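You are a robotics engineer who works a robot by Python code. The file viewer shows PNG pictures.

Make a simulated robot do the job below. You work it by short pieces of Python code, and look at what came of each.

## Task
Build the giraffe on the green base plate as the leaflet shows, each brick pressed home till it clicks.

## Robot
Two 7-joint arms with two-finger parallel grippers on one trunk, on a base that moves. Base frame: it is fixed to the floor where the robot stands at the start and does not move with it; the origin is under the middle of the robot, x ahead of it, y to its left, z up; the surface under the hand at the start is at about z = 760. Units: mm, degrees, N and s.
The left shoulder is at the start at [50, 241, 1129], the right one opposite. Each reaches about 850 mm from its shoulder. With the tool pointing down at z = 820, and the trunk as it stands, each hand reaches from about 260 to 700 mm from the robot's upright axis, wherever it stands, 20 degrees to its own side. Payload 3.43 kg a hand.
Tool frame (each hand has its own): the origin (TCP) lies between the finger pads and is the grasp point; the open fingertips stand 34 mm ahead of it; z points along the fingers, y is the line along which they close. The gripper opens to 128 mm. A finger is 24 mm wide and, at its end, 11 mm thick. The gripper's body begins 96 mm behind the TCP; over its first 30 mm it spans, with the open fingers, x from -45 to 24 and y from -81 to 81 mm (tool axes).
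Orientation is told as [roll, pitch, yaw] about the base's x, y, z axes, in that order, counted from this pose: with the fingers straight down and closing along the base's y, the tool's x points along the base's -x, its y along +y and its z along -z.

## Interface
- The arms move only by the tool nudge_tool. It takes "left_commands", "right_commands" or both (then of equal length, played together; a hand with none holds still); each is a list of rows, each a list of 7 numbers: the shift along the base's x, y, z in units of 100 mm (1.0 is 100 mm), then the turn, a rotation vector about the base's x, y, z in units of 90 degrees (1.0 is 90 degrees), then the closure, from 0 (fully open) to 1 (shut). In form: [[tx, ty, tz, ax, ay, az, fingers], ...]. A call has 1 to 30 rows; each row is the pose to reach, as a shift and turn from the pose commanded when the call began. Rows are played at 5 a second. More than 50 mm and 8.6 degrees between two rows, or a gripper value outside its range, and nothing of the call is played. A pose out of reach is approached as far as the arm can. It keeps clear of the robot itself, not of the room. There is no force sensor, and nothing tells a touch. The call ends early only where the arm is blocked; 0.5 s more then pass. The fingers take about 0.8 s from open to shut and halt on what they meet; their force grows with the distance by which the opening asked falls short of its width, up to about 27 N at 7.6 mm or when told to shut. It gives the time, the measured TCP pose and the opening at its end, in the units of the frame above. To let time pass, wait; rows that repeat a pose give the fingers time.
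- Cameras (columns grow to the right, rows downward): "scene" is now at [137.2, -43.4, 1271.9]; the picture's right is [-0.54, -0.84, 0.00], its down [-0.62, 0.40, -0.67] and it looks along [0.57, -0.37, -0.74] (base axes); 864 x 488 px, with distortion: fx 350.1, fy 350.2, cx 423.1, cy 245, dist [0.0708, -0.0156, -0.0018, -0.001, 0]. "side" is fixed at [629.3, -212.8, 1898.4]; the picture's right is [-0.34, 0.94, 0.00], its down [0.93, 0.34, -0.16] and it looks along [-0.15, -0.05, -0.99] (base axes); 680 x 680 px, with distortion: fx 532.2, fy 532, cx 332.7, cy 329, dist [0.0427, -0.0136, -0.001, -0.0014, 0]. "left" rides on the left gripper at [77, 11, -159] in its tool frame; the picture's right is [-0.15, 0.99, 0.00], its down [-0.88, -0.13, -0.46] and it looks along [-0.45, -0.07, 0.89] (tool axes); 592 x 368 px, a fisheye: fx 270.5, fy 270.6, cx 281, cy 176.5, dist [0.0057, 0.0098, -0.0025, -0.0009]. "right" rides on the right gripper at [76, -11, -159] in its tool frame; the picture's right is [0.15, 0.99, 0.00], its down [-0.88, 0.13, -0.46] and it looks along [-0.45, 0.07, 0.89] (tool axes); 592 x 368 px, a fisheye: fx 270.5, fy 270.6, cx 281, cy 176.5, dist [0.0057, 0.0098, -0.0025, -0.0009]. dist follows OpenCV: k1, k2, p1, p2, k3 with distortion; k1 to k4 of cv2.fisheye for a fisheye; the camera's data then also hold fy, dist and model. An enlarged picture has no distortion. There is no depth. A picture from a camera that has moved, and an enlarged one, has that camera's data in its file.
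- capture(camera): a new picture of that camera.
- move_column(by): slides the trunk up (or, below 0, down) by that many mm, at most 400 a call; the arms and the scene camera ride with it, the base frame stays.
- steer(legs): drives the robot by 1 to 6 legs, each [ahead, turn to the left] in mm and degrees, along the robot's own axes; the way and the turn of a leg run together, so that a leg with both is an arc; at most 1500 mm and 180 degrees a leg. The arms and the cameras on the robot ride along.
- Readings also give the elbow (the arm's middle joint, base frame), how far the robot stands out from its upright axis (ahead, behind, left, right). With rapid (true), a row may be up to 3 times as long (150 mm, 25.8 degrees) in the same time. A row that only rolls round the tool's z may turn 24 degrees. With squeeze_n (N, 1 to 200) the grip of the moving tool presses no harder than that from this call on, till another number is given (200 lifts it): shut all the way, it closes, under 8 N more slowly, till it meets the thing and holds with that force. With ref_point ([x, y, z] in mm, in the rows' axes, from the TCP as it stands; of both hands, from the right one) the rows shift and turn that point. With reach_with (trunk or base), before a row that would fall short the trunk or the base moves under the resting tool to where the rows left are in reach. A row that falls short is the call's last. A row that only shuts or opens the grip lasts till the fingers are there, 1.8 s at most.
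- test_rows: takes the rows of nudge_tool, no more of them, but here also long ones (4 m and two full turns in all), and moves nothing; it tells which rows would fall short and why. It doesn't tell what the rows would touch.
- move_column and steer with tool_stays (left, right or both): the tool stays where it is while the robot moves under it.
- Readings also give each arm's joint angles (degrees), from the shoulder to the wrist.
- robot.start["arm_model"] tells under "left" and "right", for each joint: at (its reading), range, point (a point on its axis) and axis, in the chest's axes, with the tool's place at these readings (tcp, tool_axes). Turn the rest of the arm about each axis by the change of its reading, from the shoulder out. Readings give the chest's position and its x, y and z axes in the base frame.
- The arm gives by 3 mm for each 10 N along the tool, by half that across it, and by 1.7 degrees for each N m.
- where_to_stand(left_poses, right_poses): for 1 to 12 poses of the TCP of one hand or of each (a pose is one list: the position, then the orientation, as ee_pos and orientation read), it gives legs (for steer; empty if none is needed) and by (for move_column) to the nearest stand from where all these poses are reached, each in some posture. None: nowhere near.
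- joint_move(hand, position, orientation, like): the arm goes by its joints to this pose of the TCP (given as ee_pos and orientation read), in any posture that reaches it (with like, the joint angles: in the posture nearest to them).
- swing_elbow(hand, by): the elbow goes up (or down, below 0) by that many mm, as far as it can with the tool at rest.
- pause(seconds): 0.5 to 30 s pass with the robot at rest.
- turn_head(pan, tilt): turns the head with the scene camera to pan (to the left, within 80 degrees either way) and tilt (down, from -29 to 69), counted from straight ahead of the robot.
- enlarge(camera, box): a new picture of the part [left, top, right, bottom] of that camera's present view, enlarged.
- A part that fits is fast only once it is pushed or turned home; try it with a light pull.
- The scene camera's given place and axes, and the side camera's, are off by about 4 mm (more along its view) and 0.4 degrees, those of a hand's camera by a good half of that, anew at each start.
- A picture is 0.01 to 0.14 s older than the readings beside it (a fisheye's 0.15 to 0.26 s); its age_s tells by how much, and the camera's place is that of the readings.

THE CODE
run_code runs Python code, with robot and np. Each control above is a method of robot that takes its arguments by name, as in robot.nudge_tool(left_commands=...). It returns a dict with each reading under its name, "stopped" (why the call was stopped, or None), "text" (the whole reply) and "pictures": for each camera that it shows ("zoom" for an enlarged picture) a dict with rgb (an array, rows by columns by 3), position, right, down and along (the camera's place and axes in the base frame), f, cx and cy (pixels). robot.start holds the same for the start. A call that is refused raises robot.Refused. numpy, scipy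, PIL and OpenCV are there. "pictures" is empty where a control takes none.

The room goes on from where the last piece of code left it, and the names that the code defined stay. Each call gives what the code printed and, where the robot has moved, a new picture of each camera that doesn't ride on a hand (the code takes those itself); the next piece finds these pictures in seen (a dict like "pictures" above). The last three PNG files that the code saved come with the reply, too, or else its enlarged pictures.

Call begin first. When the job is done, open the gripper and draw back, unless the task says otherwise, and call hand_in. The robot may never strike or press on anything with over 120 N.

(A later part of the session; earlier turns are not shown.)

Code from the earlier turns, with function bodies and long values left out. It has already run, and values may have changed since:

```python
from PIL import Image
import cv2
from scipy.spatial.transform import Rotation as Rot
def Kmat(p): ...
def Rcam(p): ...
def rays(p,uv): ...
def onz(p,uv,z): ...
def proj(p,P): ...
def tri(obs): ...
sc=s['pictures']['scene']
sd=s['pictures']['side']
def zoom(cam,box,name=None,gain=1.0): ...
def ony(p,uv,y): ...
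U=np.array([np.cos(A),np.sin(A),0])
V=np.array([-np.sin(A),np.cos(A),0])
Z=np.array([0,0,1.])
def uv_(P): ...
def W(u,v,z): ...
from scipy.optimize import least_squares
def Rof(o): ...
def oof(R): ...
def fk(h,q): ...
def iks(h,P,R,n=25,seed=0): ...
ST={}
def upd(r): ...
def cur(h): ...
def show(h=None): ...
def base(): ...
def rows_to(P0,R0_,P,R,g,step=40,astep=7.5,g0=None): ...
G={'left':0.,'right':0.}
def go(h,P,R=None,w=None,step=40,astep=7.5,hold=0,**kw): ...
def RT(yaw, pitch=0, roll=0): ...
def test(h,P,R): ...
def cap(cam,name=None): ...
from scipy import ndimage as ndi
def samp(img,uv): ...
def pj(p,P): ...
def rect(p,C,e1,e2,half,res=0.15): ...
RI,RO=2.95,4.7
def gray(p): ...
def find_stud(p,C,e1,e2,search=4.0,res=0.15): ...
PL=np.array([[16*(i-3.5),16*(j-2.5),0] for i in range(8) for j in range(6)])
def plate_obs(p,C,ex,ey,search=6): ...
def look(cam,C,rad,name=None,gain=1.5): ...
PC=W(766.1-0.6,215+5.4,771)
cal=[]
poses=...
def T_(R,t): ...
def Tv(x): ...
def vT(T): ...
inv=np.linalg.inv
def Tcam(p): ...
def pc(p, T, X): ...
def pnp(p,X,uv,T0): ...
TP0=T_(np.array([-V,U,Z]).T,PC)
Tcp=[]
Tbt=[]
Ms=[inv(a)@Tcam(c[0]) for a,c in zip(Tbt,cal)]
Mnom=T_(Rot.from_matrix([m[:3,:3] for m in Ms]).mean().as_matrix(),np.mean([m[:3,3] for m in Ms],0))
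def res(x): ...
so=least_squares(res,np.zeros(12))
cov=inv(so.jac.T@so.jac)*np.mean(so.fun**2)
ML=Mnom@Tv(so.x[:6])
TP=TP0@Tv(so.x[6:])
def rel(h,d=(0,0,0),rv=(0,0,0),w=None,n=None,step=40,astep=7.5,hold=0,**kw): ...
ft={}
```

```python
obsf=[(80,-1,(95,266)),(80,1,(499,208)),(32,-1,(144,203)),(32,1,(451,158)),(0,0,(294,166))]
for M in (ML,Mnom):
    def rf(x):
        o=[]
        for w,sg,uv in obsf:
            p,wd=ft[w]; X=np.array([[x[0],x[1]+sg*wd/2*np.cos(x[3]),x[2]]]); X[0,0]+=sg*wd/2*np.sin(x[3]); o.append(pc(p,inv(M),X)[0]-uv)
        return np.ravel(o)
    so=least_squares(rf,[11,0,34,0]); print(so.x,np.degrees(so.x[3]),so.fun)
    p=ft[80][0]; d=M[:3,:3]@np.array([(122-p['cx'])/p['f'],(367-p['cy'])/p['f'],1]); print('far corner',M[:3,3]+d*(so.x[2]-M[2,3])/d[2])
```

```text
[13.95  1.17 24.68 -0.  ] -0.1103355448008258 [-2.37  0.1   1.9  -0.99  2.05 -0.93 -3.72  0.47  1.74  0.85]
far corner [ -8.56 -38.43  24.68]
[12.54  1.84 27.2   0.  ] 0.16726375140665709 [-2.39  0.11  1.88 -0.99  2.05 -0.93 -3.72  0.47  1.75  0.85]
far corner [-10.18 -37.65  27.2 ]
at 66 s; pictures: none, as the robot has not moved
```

```python
for M in (ML,Mnom):
    def rf(x):
        o=[]
        for w,sg,uv in obsf[:4]:
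            p,wd=ft[w]; wd={80:80.2,32:32.05}[w]; hw=wd/2+x[4]; X=np.array([[x[0]+sg*hw*np.sin(x[3]),x[1]+sg*hw*np.cos(x[3]),x[2]]]); o.append(pc(p,inv(M),X)[0]-uv)
        return np.ravel(o)
    so=least_squares(rf,[11,0,34,0,0.7]); print(so.x,np.degrees(so.x[3]),so.fun)
    p=ft[80][0]; d=M[:3,:3]@np.array([(122-p['cx'])/p['f'],(367-p['cy'])/p['f'],1]); print('far corner',M[:3,3]+d*(so.x[2]-M[2,3])/d[2])
pz=zoom('scene',[270,205,390,310],'a.png',1.6)
```

```text
[12.1   0.94 29.96 -0.    0.8 ] -0.11543670008229005 [ 0.14 -0.03  0.07 -0.45 -0.1  -0.17 -0.01  0.42]
far corner [-11.   -39.85  29.96]
[10.68  1.63 32.48  0.    0.8 ] 0.16199017621338382 [ 0.12 -0.02  0.05 -0.44 -0.09 -0.17 -0.    0.42]
far corner [-12.64 -39.06  32.48]
at 66 s; pictures: a.png
```

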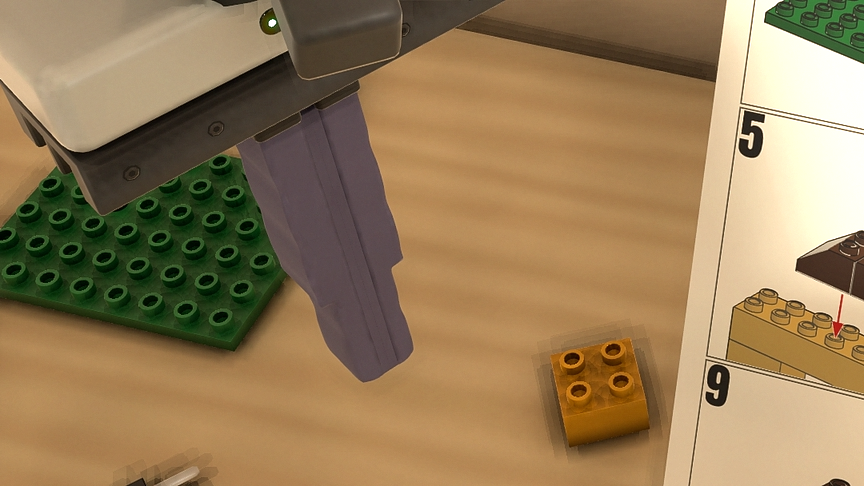

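```python
def res2(x):
    M=T_(Mnom[:3,:3]@Rot.from_rotvec(np.radians(x[:3])).as_matrix(),[77.0,11.0,-159.0]); TPx=TP0@Tv(x[3:]); o=[]
    for (p,_,_),T in zip(cal,Tcp):
        o.append(vT(inv(Tcam(p)@inv(Mnom))@TPx@inv(T)@inv(M))*[1,1,1,6,6,6])
    return np.ravel(o)
so=least_squares(res2,np.zeros(9)); print(so.x,np.sqrt(np.mean(so.fun**2)))
ML=T_(Mnom[:3,:3]@Rot.from_rotvec(np.radians(so.x[:3])).as_matrix(),[77.0,11.0,-159.0]); TP=TP0@Tv(so.x[3:]); print(uv_(TP[:3,3]))
MN={'left':Mnom}; MC={'left':ML}
def setpose(p,T):
    q=dict(p); q['position']=T[:3,3].copy(); q['right'],q['down'],q['along']=T[:3,:3].T.copy(); return q
def corr(p,h): return setpose(p,Tcam(p)@inv(MN[h])@MC[h])
def grid(nx,ny): return np.array([[16*(i-(nx-1)/2),16*(j-(ny-1)/2),0] for i in range(nx) for j in range(ny)])
def respmap(p,C,e1,e2,half,res=0.25):
    n=int(round((half+4.5)/res)); a=np.arange(-n,n+1)*res
    im=samp(gray(p),pj(p,C+a[None,:,None]*e1+a[:,None,None]*e2)).astype(np.float32)
    m=int(round(4.5/res)); b=np.arange(-m,m+1)*res; rr=np.hypot(b[None],b[:,None])
    T1=((rr>3.1)&(rr<4.3)).astype(np.float32); T2=((rr>1.6)&(rr<2.8)).astype(np.float32)
    return cv2.matchTemplate(im,T1/T1.sum()-T2/T2.sum(),cv2.TM_CCORR),(n-m)
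def find_brick(p,C,nx,ny,search=14,yaws=None,e1=None,e2=None,verbose=True):
    if e1 is None: e1,e2=U,V
    g=grid(nx,ny); res=0.25; half=search+np.abs(np.linalg.norm(g,axis=1)).max()+1
    Rm,c0=respmap(p,C,e1,e2,half,res); ns=int(search/res); best=(-9,)
    if yaws is None: yaws=np.arange(-45,45,1.5) if nx==ny else np.arange(-90,90,1.0)
    for y in yaws:
        cs,sn=np.cos(np.radians(y)),np.sin(np.radians(y)); acc=0
        for m in g:
            i=c0+int(round((cs*m[0]-sn*m[1])/res)); j=c0+int(round((sn*m[0]+cs*m[1])/res))
            acc=acc+Rm[j-ns:j+ns+1,i-ns:i+ns+1]
        j,i=np.unravel_index(acc.argmax(),acc.shape)
        if acc[j,i]>best[0]: best=(acc[j,i],y,(i-ns)*res,(j-ns)*res)
    _,y,a,b=best; cs,sn=np.cos(np.radians(y)),np.sin(np.radians(y))
    ex=cs*e1+sn*e2; ey=-sn*e1+cs*e2; Cc=C+a*e1+b*e2
    fs=[(m,find_stud(p,Cc+m[0]*ex+m[1]*ey,ex,ey,1.2)) for m in g]; fs=[(m,f) for m,f in fs if f and f['inl']>0.5 and abs(f['r']-RI)<0.35]
    if len(fs)<2: print('few studs',len(fs),best); return dict(C=Cc,yaw=y,n=len(fs),fs=fs,scale=1,rms=9)
    a_=np.array([m[0]+1j*m[1] for m,f in fs]); b_=np.array([(f['X']-C)@e1+1j*((f['X']-C)@e2) for m,f in fs])
    k=np.vdot(a_-a_.mean(),b_-b_.mean())/np.vdot(a_-a_.mean(),a_-a_.mean()); t=b_.mean()-k*a_.mean()
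    o=dict(C=C+t.real*e1+t.imag*e2,yaw=np.degrees(np.angle(k)),scale=abs(k),n=len(fs),rms=np.sqrt(np.mean(np.abs(k*a_+t-b_)**2)),fs=fs,score=best[0]/len(g))
    if verbose: print('brick',uv_(o['C']),'yaw %.2f scale %.4f n %d rms %.2f score %.2f'%(o['yaw'],o['scale'],o['n'],o['rms'],o['score']),np.round([f['inl'] for m,f in fs],2))
    return o
ZS=783.7
r=go('left',W(560,170,880),RT(45),w=70); r=upd(robot.pause(seconds=0.5)); show('left')
p,_=cap('left','a.png')
B={}
for nm,c in (('b3',(572,192)),('b4',(500,186))):
    p=corr(look('left',W(*c,ZS),36,nm+'.png'),'left'); B[nm]=find_brick(p,W(*c,ZS),2,2)
```

```text
[ 0.16 -0.01 -0.06  1.86 -0.16 -1.44 -0.01  0.03 -0.24] 0.49786315064266085
[765.34 218.54 769.56]
left uvz [558.53 170.02 878.9 ] ori [-0.2 -0.1 24.6] tyaw 45.4 grip 70.2 q [ 85.  90. -88. 126.  88. -88.  82.] elb [ 307.  333. 1125.]
t 68.1 stopped None
brick [569.72 191.58 783.7 ] yaw 20.36 scale 0.9952 n 4 rms 0.01 score 1.03 [1. 1. 1. 1.]
brick [497.79 185.35 783.7 ] yaw -8.05 scale 0.9950 n 4 rms 0.00 score 0.96 [1. 1. 1. 1.]
at 68 s; pictures: scene, side, a.png, b3.png, b4.png
```

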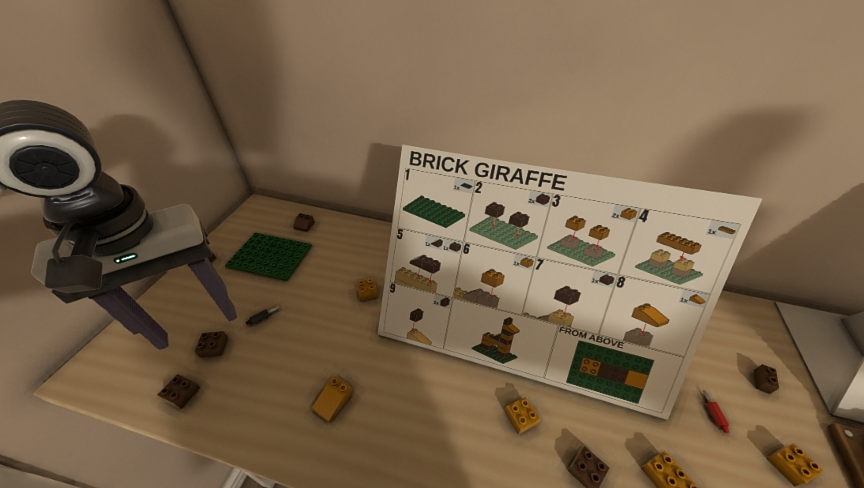

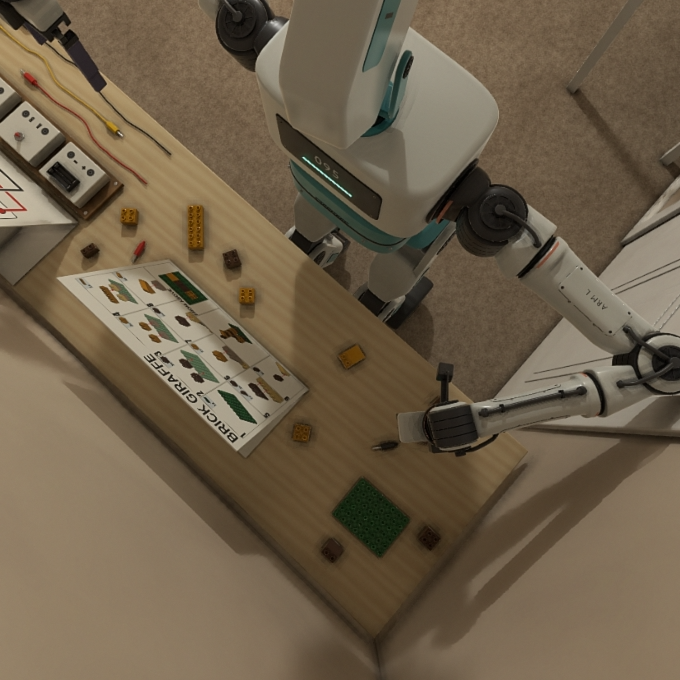

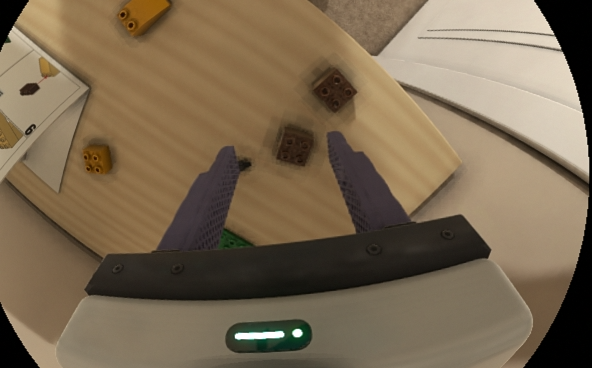

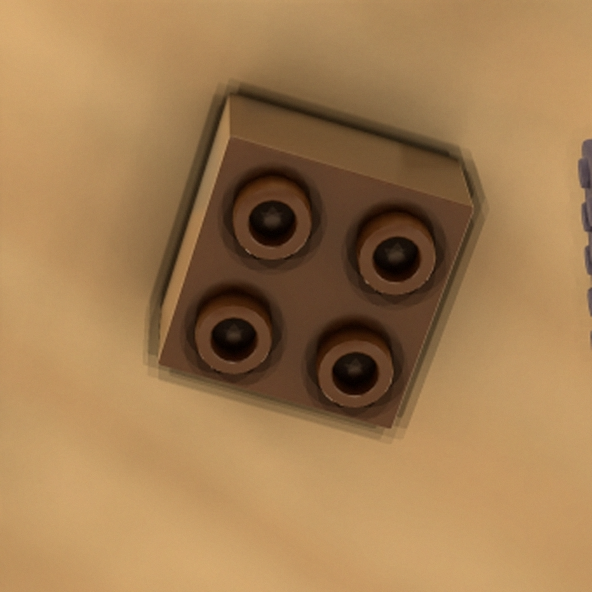

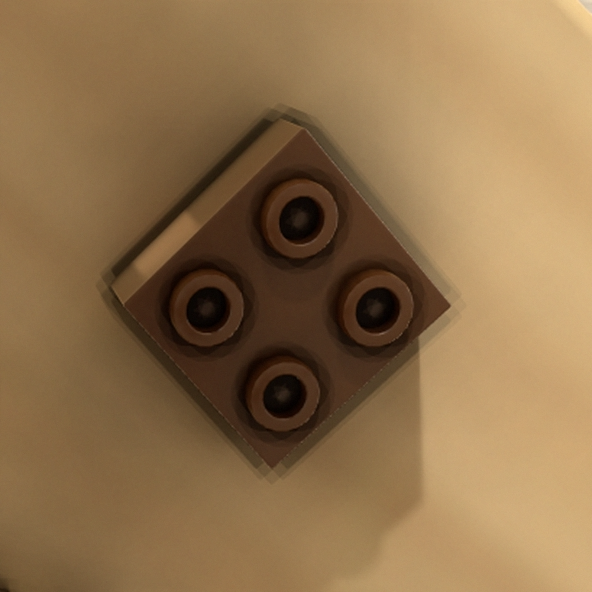

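```python
def plan_tri(obs):
    A=np.zeros((2,2));b=np.zeros(2)
    for p,uv in obs:
        v=rays(p,[uv])[0][:2]; v/=np.linalg.norm(v); M=np.eye(2)-np.outer(v,v); A+=M; b+=M@np.array(p['position'])[:2]
    return uv_([*np.linalg.solve(A,b),0])[:2]
print('corner',plan_tri([(seen['scene'],(200,62)),(sd,(381,672))]),plan_tri([(seen['scene'],(200,62)),(sc,(140,72))]), plan_tri([(sd,(381,672)),(sc,(140,72))]))
print('trim foot',uv_(onz(sd,[(478,408),(490,405)],0)))
r=upd(robot.turn_head(pan=75,tilt=20))
zoom('side',[460,300,680,520],'a.png',1.4)
```

```text
corner [874.09 290.25] [982.06 398.03] [946.15 381.33]
trim foot [[309.29 394.31   0.  ]
 [273.55 419.67   0.  ]]
at 70 s; pictures: scene, side, a.png
```

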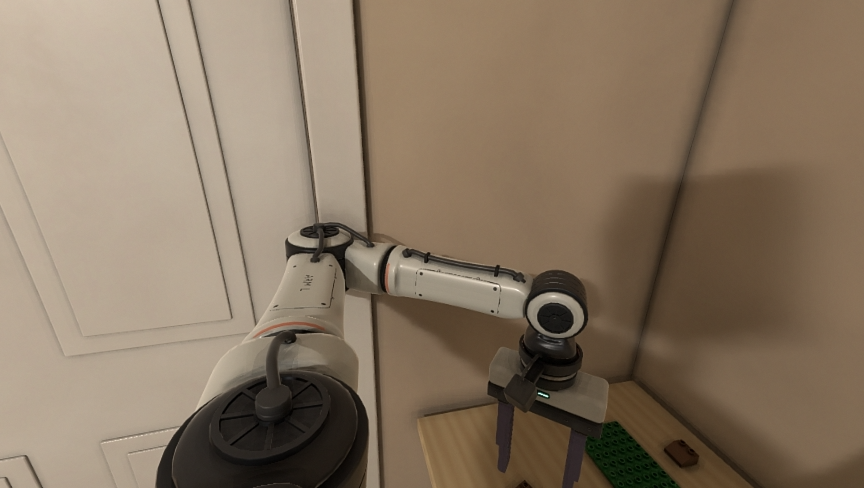

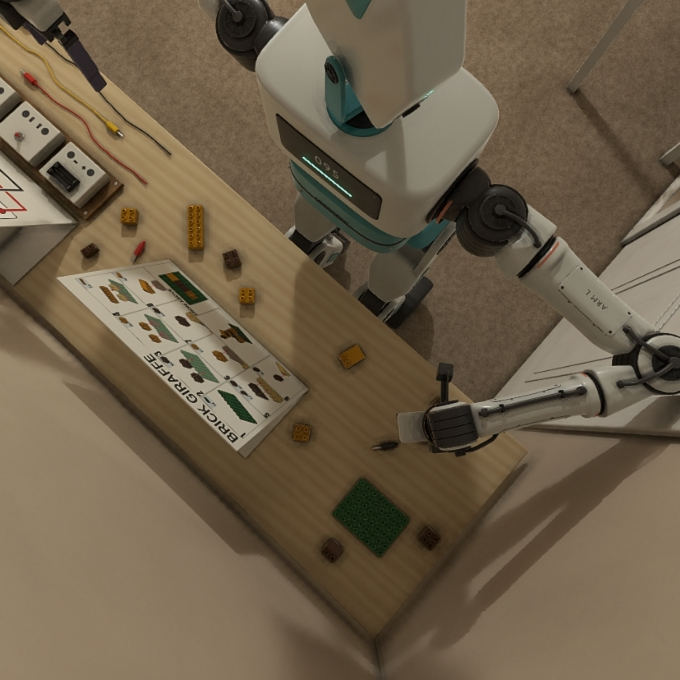

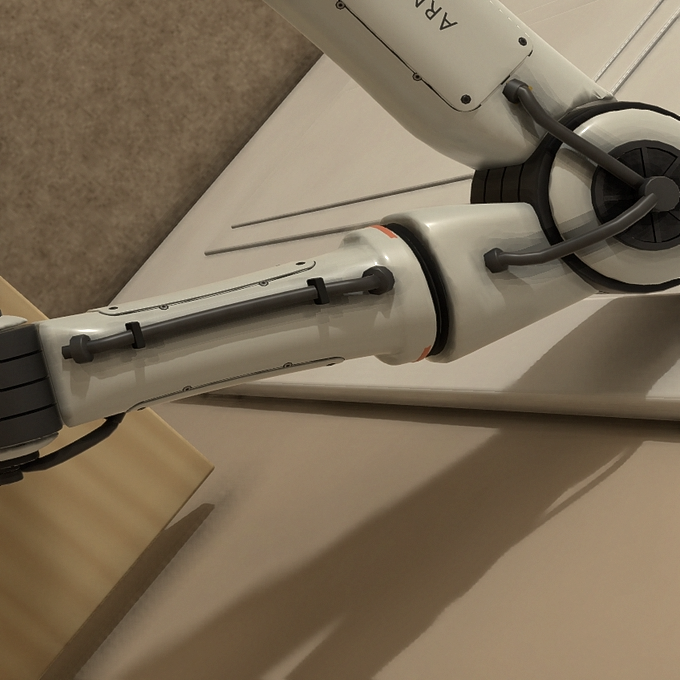

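```python
base()
r=upd(robot.swing_elbow(hand='left',by=-90)); show('left'); base()
for uvp in [(367,100),(362,30)]:
    print('trim edge',plan_tri([(seen['scene'],uvp),(sd,(600,432))]),plan_tri([(seen['scene'],uvp),(sd,(600,427))]))
```

```text
base uv [ 235.99 -216.3 ] head 0.10000000000000142 out [387.0, 280.0, 613.0, 599.0] chest [142.8, -288.5, 1127.8]
left uvz [558.6  169.83 879.  ] ori [-0.2  0.  24.6] tyaw 45.4 grip 70.2 q [ 85.  90. -83. 126.  91. -91.  82.] elb [ 305.  331. 1108.]
t 73.1 stopped None
base uv [ 235.99 -216.3 ] head 0.10000000000000142 out [387.0, 280.0, 613.0, 599.0] chest [142.8, -288.6, 1106.1]
trim edge [389.13 383.57] [387.78 371.91]
trim edge [388.24 384.73] [386.91 373.  ]
at 73 s; pictures: scene, side
```

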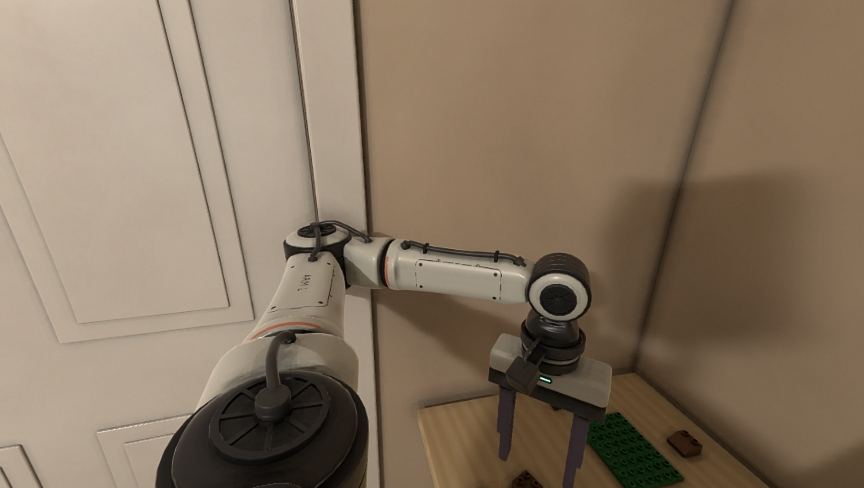

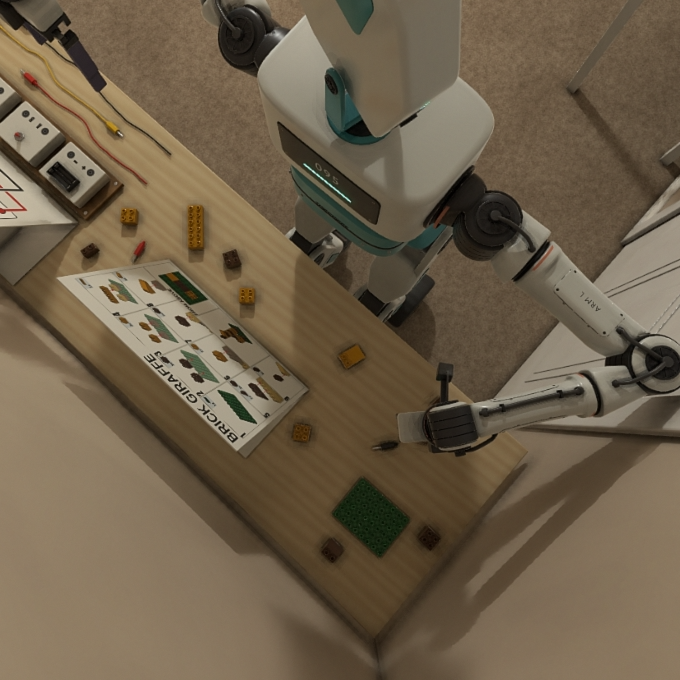

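```python
r=go('left',W(600,20,980),RT(45)); show('left'); base()
r=upd(robot.move_column(by=24)); base()
r=upd(robot.steer(legs=[[-250,0],[0,-20],[165,0],[0,20]])); base(); print(r['stopped'])
x,y,hd=ST['robot x, y, heading']; du=240-uv_([x,y,0])[0]
r=upd(robot.steer(legs=[[float(du),0]])); base(); print(r['stopped'])
r=upd(robot.turn_head(pan=32,tilt=42)); show()
```

```text
left uvz [599.99  20.6  982.7 ] ori [-0.2 -0.1 24.2] tyaw 45.0 grip 70.2 q [  97.   58.  -75.  122.  104. -105.  111.] elb [ 463.  276. 1134.]
t 74.9 stopped None
base uv [ 235.99 -216.3 ] head 0.10000000000000142 out [427.0, 280.0, 559.0, 599.0] chest [142.4, -289.4, 1106.8]
base uv [ 235.99 -216.3 ] head 0.10000000000000142 out [427.0, 280.0, 559.0, 599.0] chest [142.7, -287.6, 1127.7]
base uv [ 140.08 -272.73] head -0.3999999999999986 out [427.0, 280.0, 559.0, 599.0] chest [32.3, -306.4, 1127.6]
None
base uv [ 232.62 -275.02] head -0.3999999999999986 out [427.0, 280.0, 559.0, 599.0] chest [122.8, -341.9, 1129.1]
None
left uvz [ 601.21  -38.09 1006.8 ] ori [-0.1  0.  24. ] tyaw 44.8 grip 70.2 q [  98.   58.  -76.  121.  105. -105.  111.] elb [ 464.  219. 1158.]
right uvz [ 486.58 -793.75 1069.7 ] ori [  0.    0.  -20.9] tyaw -0.1 grip 128.1 q [  60.  110.  -35.  109.  -70.  111. -172.] elb [ 210. -809. 1191.]
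t 84.0 stopped None
at 84 s; pictures: scene, side
```

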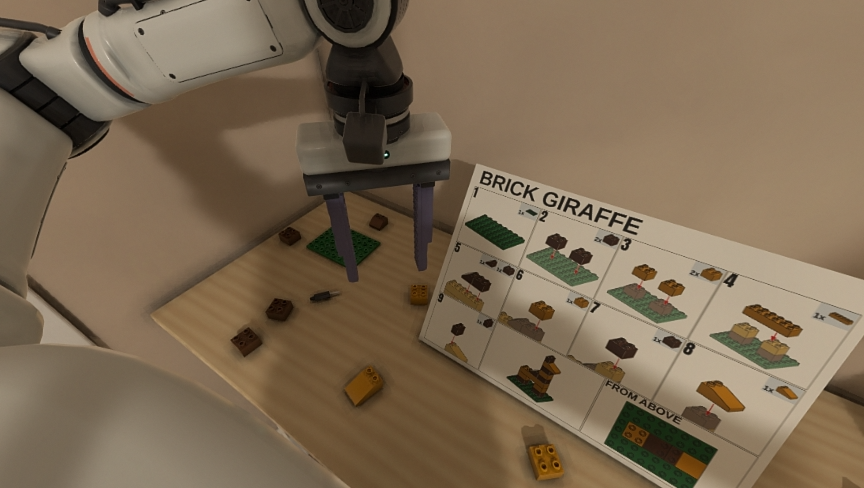

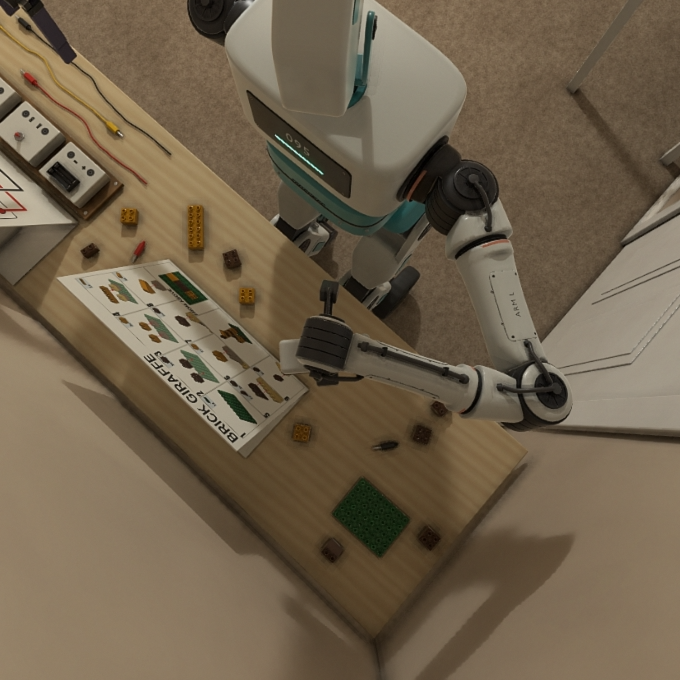

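```python
def see_plate(name=None,rad=62,C=None,search=4,skip=(),p=None):
    C=TP[:3,3] if C is None else C
    if p is None: p=corr(look('left',C,rad,name),'left')
    ob=[(k,f) for k,f in plate_obs(p,TP[:3,3],TP[:3,0],TP[:3,1],search) if k not in skip]
    d=np.array([f['d'] for k,f in ob]); med=np.median(d,0); ob=[o for o,e in zip(ob,d) if np.linalg.norm(e-med)<1.0]
    T,e=pnp(p,PL[[k for k,f in ob]],np.array([f['uv'] for k,f in ob]),inv(Tcam(p))@TP)
    Twc=TP@inv(T)
    return setpose(p,Twc),Twc@inv(ML),len(ob),e,vT(inv(TP)@Tcam(p)@T)
def ptool(Tt):
    T=inv(TP)@Tt; return np.r_[T[:3,3],Rot.from_matrix(T[:3,:3]@np.diag([1.,-1,-1])).as_rotvec(degrees=True)]
r=go('left',W(690,150,940),RT(70),w=90); r=go('left',W(765,218,860),RT(90)); r=upd(robot.pause(seconds=0.5)); show('left')
p,Tt,n,e,dd=see_plate(); print(n,e,dd); prev=ptool(Tt); print(prev)
for d in [(0.5,0,0),(0.5,0,0),(-1,0,0),(0,0.5,0),(0,0.5,0),(0,-1,0),(0,0,-1),(0,0,-10),(0,0,-10),(0,0,21)]:
    r=rel('left',TP[:3,:3]@np.array(d,float),hold=1); r=upd(robot.pause(seconds=0.5))
    p,Tt,n,e,dd=see_plate(); now=ptool(Tt); print(d,now-prev,'|',dd[:3],ST['chest position'][2]); prev=now
```

```text
left uvz [764.44 216.79 860.4 ] ori [ 0.1  0.  69.4] tyaw 90.2 grip 90.3 q [ 81.  59. -82.  64.  86. -88.  95.] elb [ 463.  220. 1105.]
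t 87.6 stopped None
47 0.0446176476198222 [-0.02 -0.84 -0.41  0.08 -0.12  0.15]
[ 1.98 -0.93 91.86 -0.02  0.07  0.5 ]
(0.5, 0, 0) [ 0.77  0.51 -0.21  0.05 -0.01 -0.02] | [-0.62  0.47  0.1 ] 1130.6
(0.5, 0, 0) [ 0.94  0.53 -0.95  0.   -0.02 -0.01] | [-0.27  0.5   1.75] 1130.6
(-1, 0, 0) [-0.05 -0.02  0.03  0.01  0.03  0.01] | [-0.27  0.49  1.72] 1130.6
(0, 0.5, 0) [-0.5   0.88  0.07 -0.01 -0.01 -0.  ] | [-0.27  0.08  0.94] 1130.6
(0, 0.5, 0) [-0.03 -0.02 -1.26  0.01 -0.02 -0.  ] | [ 0.41 -0.48  0.48] 1130.6
(0, -1, 0) [ 0.04  0.04  0.06  0.01 -0.   -0.01] | [ 0.38 -0.51  0.51] 1130.6
(0, 0, -1) [-0.8  -0.59  0.2  -0.04  0.03  0.01] | [ 0.66 -0.77  0.37] 1130.6
(0, 0, -10) [-0.02  0.11 -9.9   0.03 -0.   -0.  ] | [-0.32  0.36  0.52] 1130.6
(0, 0, -10) [  0.03  -0.45 -10.34   0.     0.01  -0.  ] | [-0.53 -0.54  0.39] 1130.6
(0, 0, 21) [ 0.17  1.1  20.46  0.01  0.    0.01] | [ 0.01 -0.45 -0.25] 1130.6
at 98 s; pictures: scene, side, 184_zoom.png, 188_zoom.png, 192_zoom.png
```

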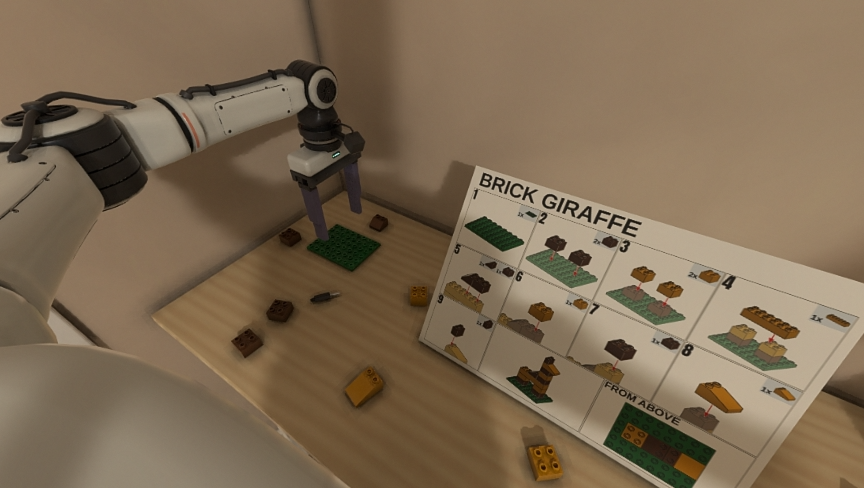

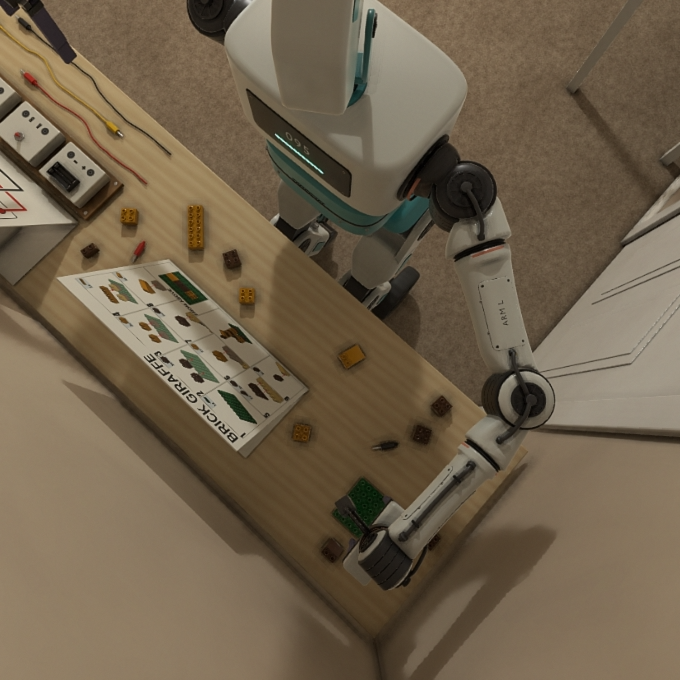

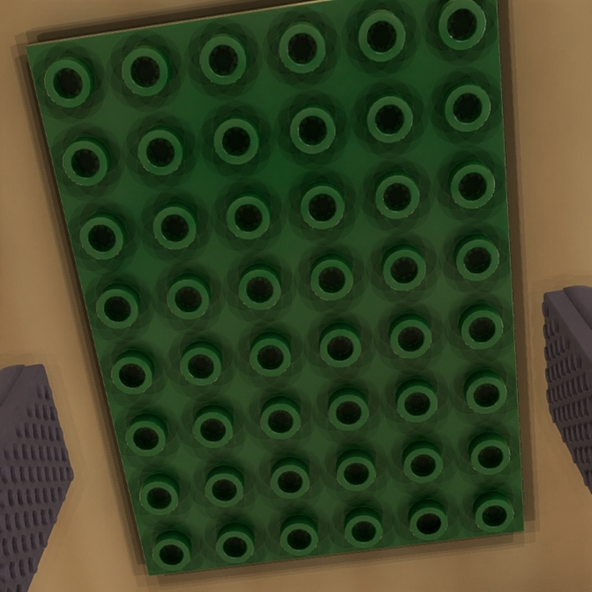

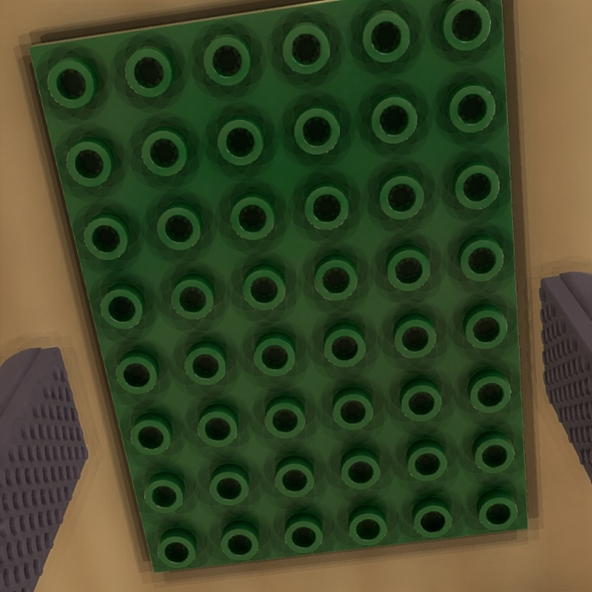

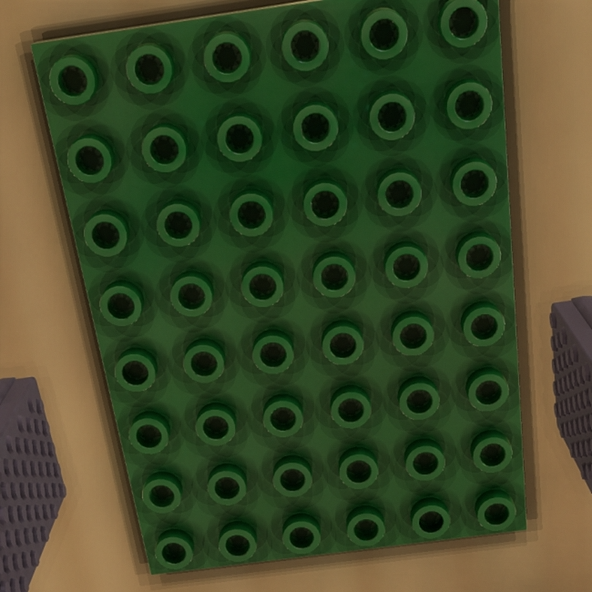

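```python
from PIL import ImageDraw
BH,SH=19.2,4.6
ZT=759.3; ZS=ZT+BH+SH
def settle(): return upd(robot.pause(seconds=0.5))
def wire(nx,ny,slope=0):
    a,b=8*nx-0.1,8*ny-0.1; L=[]
    for z in (0,BH): 
        c=[(-a,-b,z),(a,-b,z),(a,b,z),(-a,b,z)]; L+=[np.array([c[i],c[(i+1)%4]]) for i in range(4)]
    for sx in(-a,a):
        for sy in(-b,b): L.append(np.array([(sx,sy,0),(sx,sy,BH)]))
    th=np.linspace(0,2*np.pi,25)
    for m in grid(nx,ny): L.append(np.c_[m[0]+RO*np.cos(th),m[1]+RO*np.sin(th),np.full(25,BH+SH)])
    return L
def overlay(p,items,name,gain=1.5,sc=1.5):
    im=Image.fromarray(np.clip(p['rgb']*gain,0,255).astype(np.uint8)); im=im.resize((int(im.width*sc),int(im.height*sc)),Image.BICUBIC); d=ImageDraw.Draw(im)
    for T,L,col in items:
        for l in L:
            uv=(pj(p,l@T[:3,:3].T+T[:3,3])+0.5)*sc-0.5; d.line([tuple(x) for x in uv],fill=col,width=1)
    im.save(name)
def Tyaw(C,yaw): return T_(Rot.from_euler('z',yaw-20.8,degrees=True).as_matrix(),C)
def measure(h,c,nx,ny,rad=None,name=None,**kw):
    C=W(c[0],c[1],ZS); p=corr(look(h,C,rad or (8*max(nx,ny)+20),name),h); o=find_brick(p,C,nx,ny,**kw); o['p']=p
    o['zs']=p['position'][2]+(ZS-p['position'][2])/o['scale']; return o
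r=go('left',W(570,191,880),RT(20.4),w=60); r=go('left',W(570,191,835),RT(20.4)); settle(); show('left'); base()
o=measure('left',(570,191),2,2); print(o['zs'])
overlay(o['p'],[(Tyaw(o['C']-Z*(BH+SH),o['yaw']),wire(2,2),'cyan')],'a.png')
```

```text
left uvz [568.5  191.35 835.8 ] ori [-0.2  0.2 -0.2] tyaw 20.6 grip 60.3 q [ 73.  94. -84. 114.  87. -79.  41.] elb [ 286.  276. 1130.]
t 101.6 stopped None
base uv [ 233.16 -275.03] head -0.3999999999999986 out [378.0, 280.0, 609.0, 599.0] chest [123.7, -341.0, 1126.5]
brick [570.66 194.32 783.1 ] yaw 20.21 scale 0.9984 n 4 rms 0.01 score 0.99 [1. 1. 1. 1.]
782.7600153791813
at 102 s; pictures: scene, side, a.png
```

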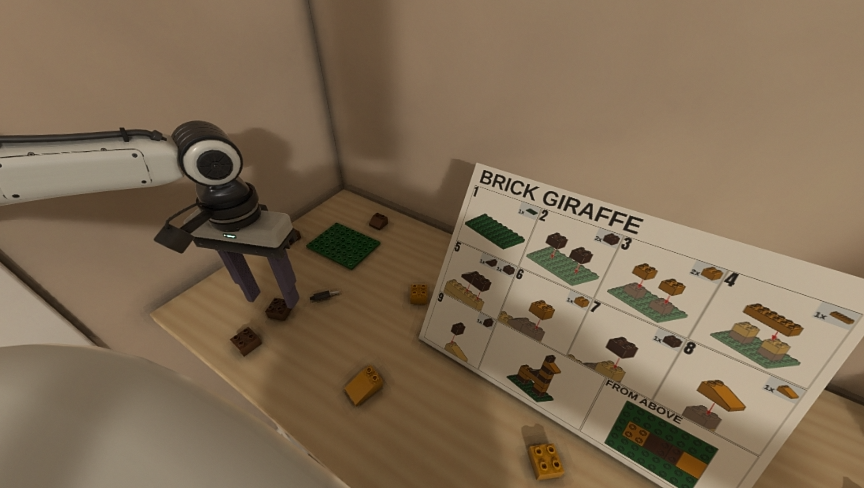

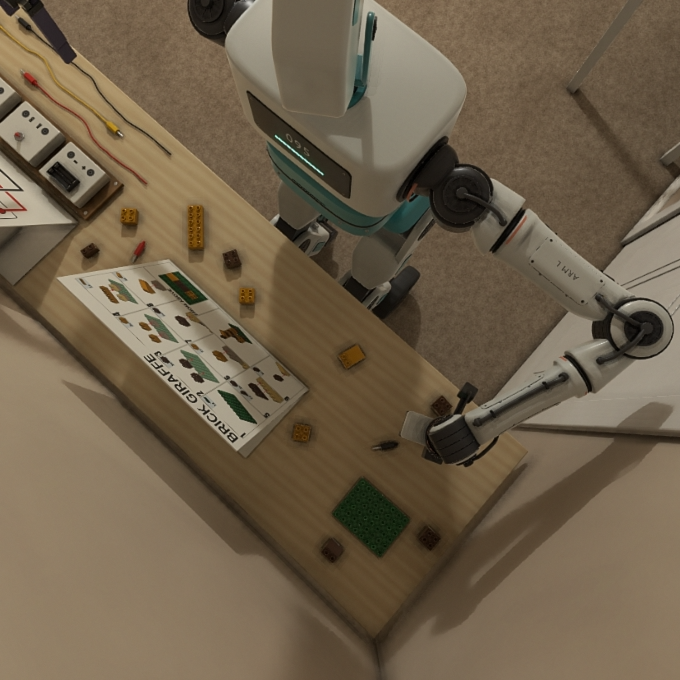

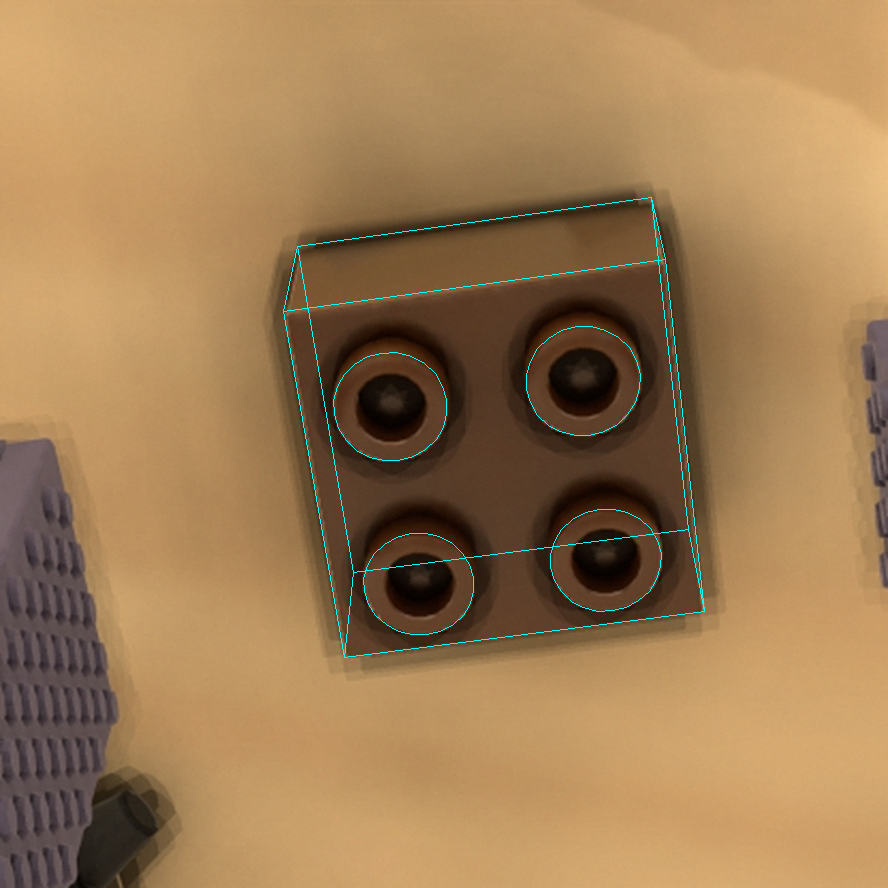

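```python
TIP=33.5
def toolof(p,h): return Tcam(p)@inv(MC[h])
def moveT(h,Tnow,Tgoal,**kw):
    return rel(h,Tgoal[:3,3]-Tnow[:3,3],Rot.from_matrix(Tgoal[:3,:3]@Tnow[:3,:3].T).as_rotvec(degrees=True),**kw)
def nearyaw(y,ref,per): return ref+(y-ref+per/2)%per-per/2
def grasp_goal(o,yaw,tip,off=0.0):
    R=RT(yaw); P=o['C'].copy(); P[2]=o['zs']-SH-BH+tip+TIP
    return T_(R,P+R[:,0]*off)
def in_hand(h,nx,ny,T0,name=None,rad=None,studs=None):
    # T0: guess of the brick (origin at its bottom centre, z up) in the tool frame
    g=(grid(nx,ny) if studs is None else np.array(studs,float))+[0,0,BH+SH]
    P,R=cur(h); Tw=T_(R,P)@T0
    p=corr(look(h,Tw[:3,3]+Tw[:3,2]*14,rad or 8*max(nx,ny)+14),h); Tt=toolof(p,h); T=T0.copy()
    for srch in (5,1.0):
        Tw=Tt@T; fs=[(m,find_stud(p,Tw[:3,:3]@m+Tw[:3,3],Tw[:3,0],Tw[:3,1],srch)) for m in g]
        fs=[(m,f) for m,f in fs if f and f['inl']>0.6 and abs(f['r']-RI)<0.3]
        X=np.array([m for m,f in fs]); uv=np.array([f['uv'] for m,f in fs]); Mi=inv(MC[h])
        def f_(x): return np.r_[(pc(p,Mi@T0@Tv(x),X)-uv).ravel()/0.12, x[3]/0.3, x[4]/(1.0 if len(X)>2 else 0.2), x[:3]/5]
        so=least_squares(f_,np.zeros(6)); T=T0@Tv(so.x)
    print('in hand: n',len(fs),'dev',so.x,'rms px %.2f'%(0.12*np.sqrt(np.mean(so.fun[:2*len(X)]**2))),'grip',ST[h+'_grip_width'])
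    if name: overlay(p,[(Tt@T,wire(nx,ny),'cyan')],name)
    return T,p
def Tin(tip,off=0.0): return T_(np.diag([1.,-1,-1]),[-off,0,TIP+tip])
moveT('left',toolof(o['p'],'left'),grasp_goal(o,o['yaw'],8),step=15); settle()
o2=measure('left',uv_(o['C']),2,2); Tt=toolof(o2['p'],'left'); print('err',vT(inv(Tt)@grasp_goal(o2,o2['yaw'],8)))
pz=zoom('scene',[235,270,325,345],'b.png',1.6)
rel('left',w=0,hold=1); print(ST['left_grip_width'])
rel('left',(0,0,45),step=15); settle()
TB,p=in_hand('left',2,2,Tin(8),'a.png')
```

```text
brick [570.93 192.81 783.1 ] yaw 20.33 scale 0.9962 n 4 rms 0.01 score 0.96 [1. 1. 1. 1.]
err [ 1.46  0.99  0.12  0.25 -0.41 -0.11]
30.8
in hand: n 4 dev [-0.46 -0.37 -1.32 -0.12  1.87  0.21] rms px 0.13 grip 30.8
at 106 s; pictures: scene, side, b.png, a.png
```

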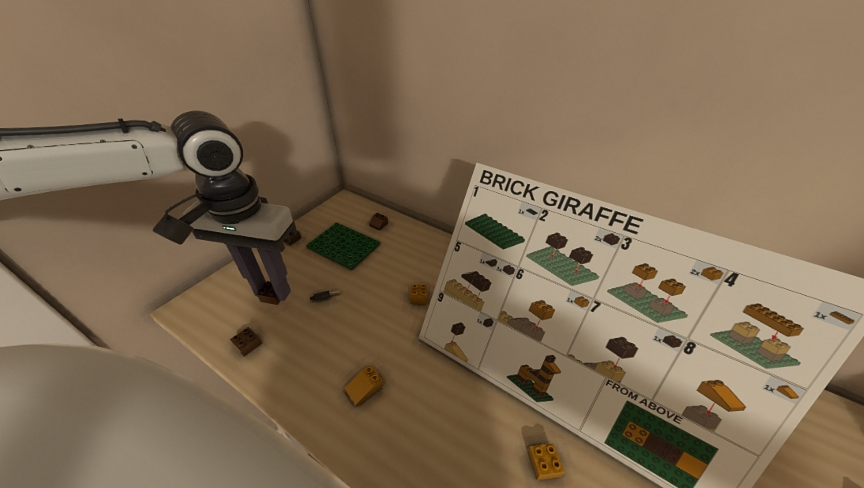

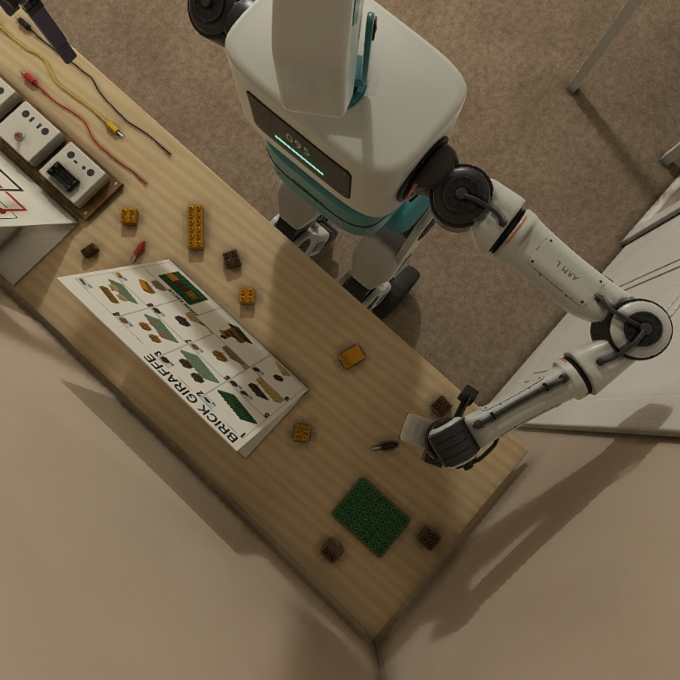

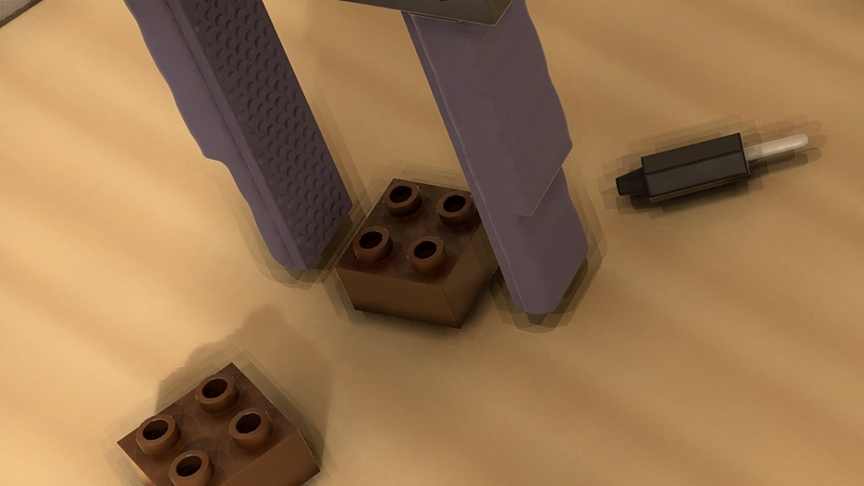

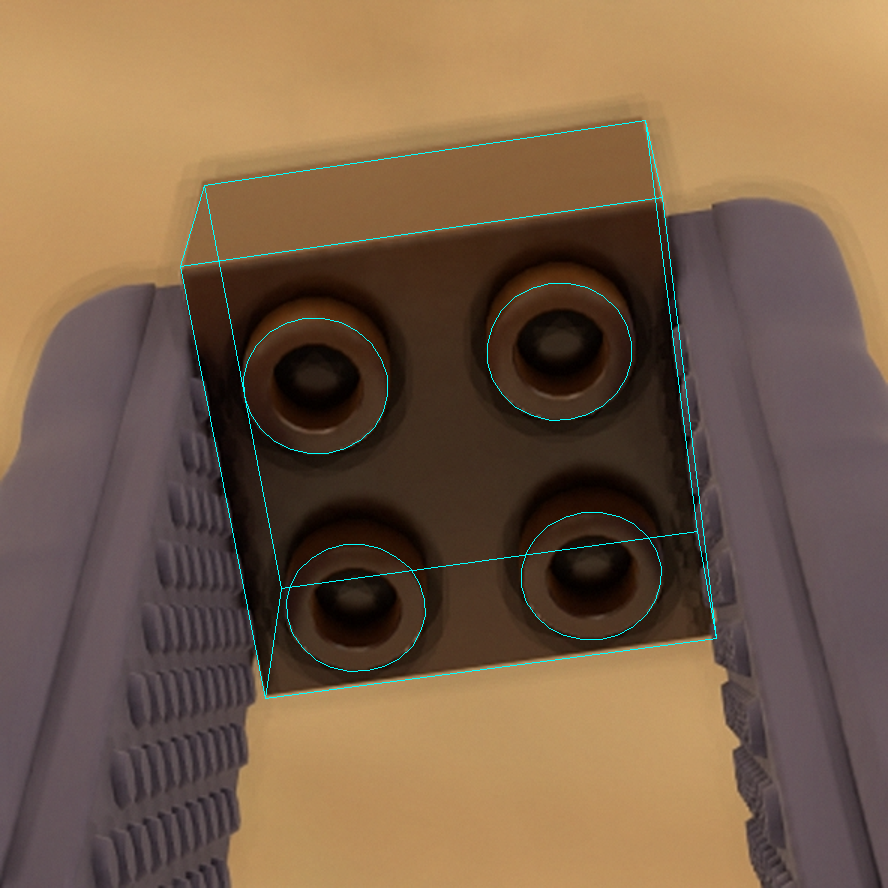

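```python
def edge_pts(p,Tw,edges,wd=6):
    if 'lab' not in p: p['lab']=ndi.gaussian_filter(p['rgb'].astype(np.float32),(0.7,0.7,0))
    out=[]
    for a,b in edges:
        a=np.array(a,float);b=np.array(b,float); seg=[]
        for t0 in np.linspace(0.1,0.74,5):
            ts=np.linspace(t0,t0+0.16,14); X=a+(b-a)*ts[:,None]; uv=pj(p,X@Tw[:3,:3].T+Tw[:3,3])
            t=uv[-1]-uv[0]; n=np.array([-t[1],t[0]])/np.linalg.norm(t); ss=np.arange(-wd,wd+.01,0.25)
            if uv.min()<wd or uv.max()>591-wd: continue
            pr=samp(p['lab'],uv[:,None,:]+ss[None,:,None]*n).mean(0); g=np.linalg.norm(ndi.gaussian_filter1d(pr,2,axis=0,order=1,mode='nearest'),axis=1)*4
            k=g.argmax()
            if 0<k<len(ss)-1 and g[k]>2.0:
                dk=0.5*(g[k-1]-g[k+1])/(g[k-1]-2*g[k]+g[k+1]); Xm=X.mean(0)
                seg.append((Xm,pj(p,Tw[:3,:3]@Xm+Tw[:3,3])+(ss[k]+dk*.25)*n,n))
        out+=seg
    return out
def box_edges(nx,ny):
    a,b=8*nx-0.1,8*ny-0.1
    return [((a,-b,0),(a,b,0)),((a,-b,BH),(a,b,BH)),((-a,-b,BH),(-a,b,BH))]
def in_hand(h,nx,ny,T0,name=None,rad=None,studs=None,edges=None,p=None,srch0=5,wf=None,quiet=False):
    g=(grid(nx,ny) if studs is None else np.array(studs,float))+[0,0,BH+SH]
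    edges=box_edges(nx,ny) if edges is None else edges
    if p is None:
        P,R=cur(h); Tw=T_(R,P)@T0
        p=corr(look(h,Tw[:3,3]+Tw[:3,2]*14,rad or 8*max(nx,ny)+14),h)
    Tt=toolof(p,h); T=T0.copy(); Mi=inv(MC[h])
    for it,srch in enumerate((srch0,1.0,1.0)):
        Tw=Tt@T; fs=[(m,find_stud(p,Tw[:3,:3]@m+Tw[:3,3],Tw[:3,0],Tw[:3,1],srch)) for m in g]
        fs=[(m,f) for m,f in fs if f and f['inl']>0.6 and abs(f['r']-RI)<0.3]
        X=np.array([m for m,f in fs]); uv=np.array([f['uv'] for m,f in fs])
        E=edge_pts(p,Tw,edges,(0,9,4)[it]) if it else []
        def f_(x):
            Tc=Mi@T0@Tv(x); e=[(pc(p,Tc,a[None])[0]-b)@n/0.5 for a,b,n in E]
            return np.r_[(pc(p,Tc,X)-uv).ravel()/0.2, e, x[3]/0.5, x[4]/(3.0 if len(X)>2 or it else 0.3), x[:3]/5]
        so=least_squares(f_,np.zeros(6),loss='soft_l1'); T=T0@Tv(so.x)
    if not quiet: print('in hand: n',len(fs),'dev',so.x,'rms px %.2f'%(0.2*np.sqrt(np.mean(so.fun[:2*len(X)]**2))),'edges',(0.5*so.fun[2*len(X):-5]).round(1),'grip',ST[h+'_grip_width'])
    if name: overlay(p,[(Tt@T,wf or wire(nx,ny),'cyan')],name)
    return T,p
TB,p=in_hand('left',2,2,Tin(8),p=p)
print('on table check'); _=in_hand('left',2,2,Tin(8),p=o2['p'])
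```

```text
in hand: n 4 dev [ 0.04 -0.34 -1.45 -0.09  0.36  0.2 ] rms px 0.77 edges [-0.  -0.  -0.  -0.  -0.1  0.5  0.4  0.4  0.4  0.5 -0.3 -0.3 -0.1 -0.2 -0.2] grip 30.8
on table check
in hand: n 4 dev [-0.16 -0.63 -1.65  0.42  1.27  0.  ] rms px 0.42 edges [ 0.9 -0.  -0.1 -0.1  0.1  0.8  0.9  0.9  1.   1.  -0.7 -0.7  2.2 -0.6 -0.6] grip 30.8
at 106 s; pictures: none, as the robot has not moved
```

```python
def flatfit(o,yaw):
    p=o['p']; C=o['C'].copy(); cam=p['position']; C=cam+(C-cam)/o['scale']
    Tw=Tyaw(C-Z*(BH+SH),yaw+180)
    for nm,e in zip(('front bottom','front top','rear top','side+','side-'),box_edges(2,2)+[((-15.9,15.9,BH),(15.9,15.9,BH)),((-15.9,-15.9,BH),(15.9,-15.9,BH))]):
        E=edge_pts(p,Tw,[e],8); ds=[]
        for a,b,n in E:
            v=rays(p,[b])[0]; Xw=Tw[:3,:3]@a+Tw[:3,3]; X=cam+v*(Xw[2]-cam[2])/v[2]; ds.append((Tw[:3,:3].T@(X-Xw))[0 if nm[0]!='s' else 1])
        print(nm,np.round(ds,2))
flatfit(o,o['yaw']); print(); flatfit(o2,o2['yaw'])
overlay(o2['p'],[],'a.png',1.8)
```

```text
front bottom [ 0.79 -0.48 -0.47 -0.46 -0.48]
front top [-0.26 -0.26 -0.27 -0.28 -0.27]
rear top [ 0.03  0.05 -0.35 -0.31  0.02]
side+ [-0.26  0.03  0.02  0.03  0.02]
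side- [0.28 0.02 0.03 0.02 0.03]

front bottom [ 0.78 -0.5  -0.48 -0.47 -0.51]
front top [-0.27 -0.28 -0.28 -0.28 -0.28]
rear top [ 0.02  0.02 -0.42  0.02  0.01]
side+ [-0.22  0.05  0.03  0.04  0.03]
side- [0.26 0.02 0.02 0.02 0.03]
at 106 s; pictures: a.png
```

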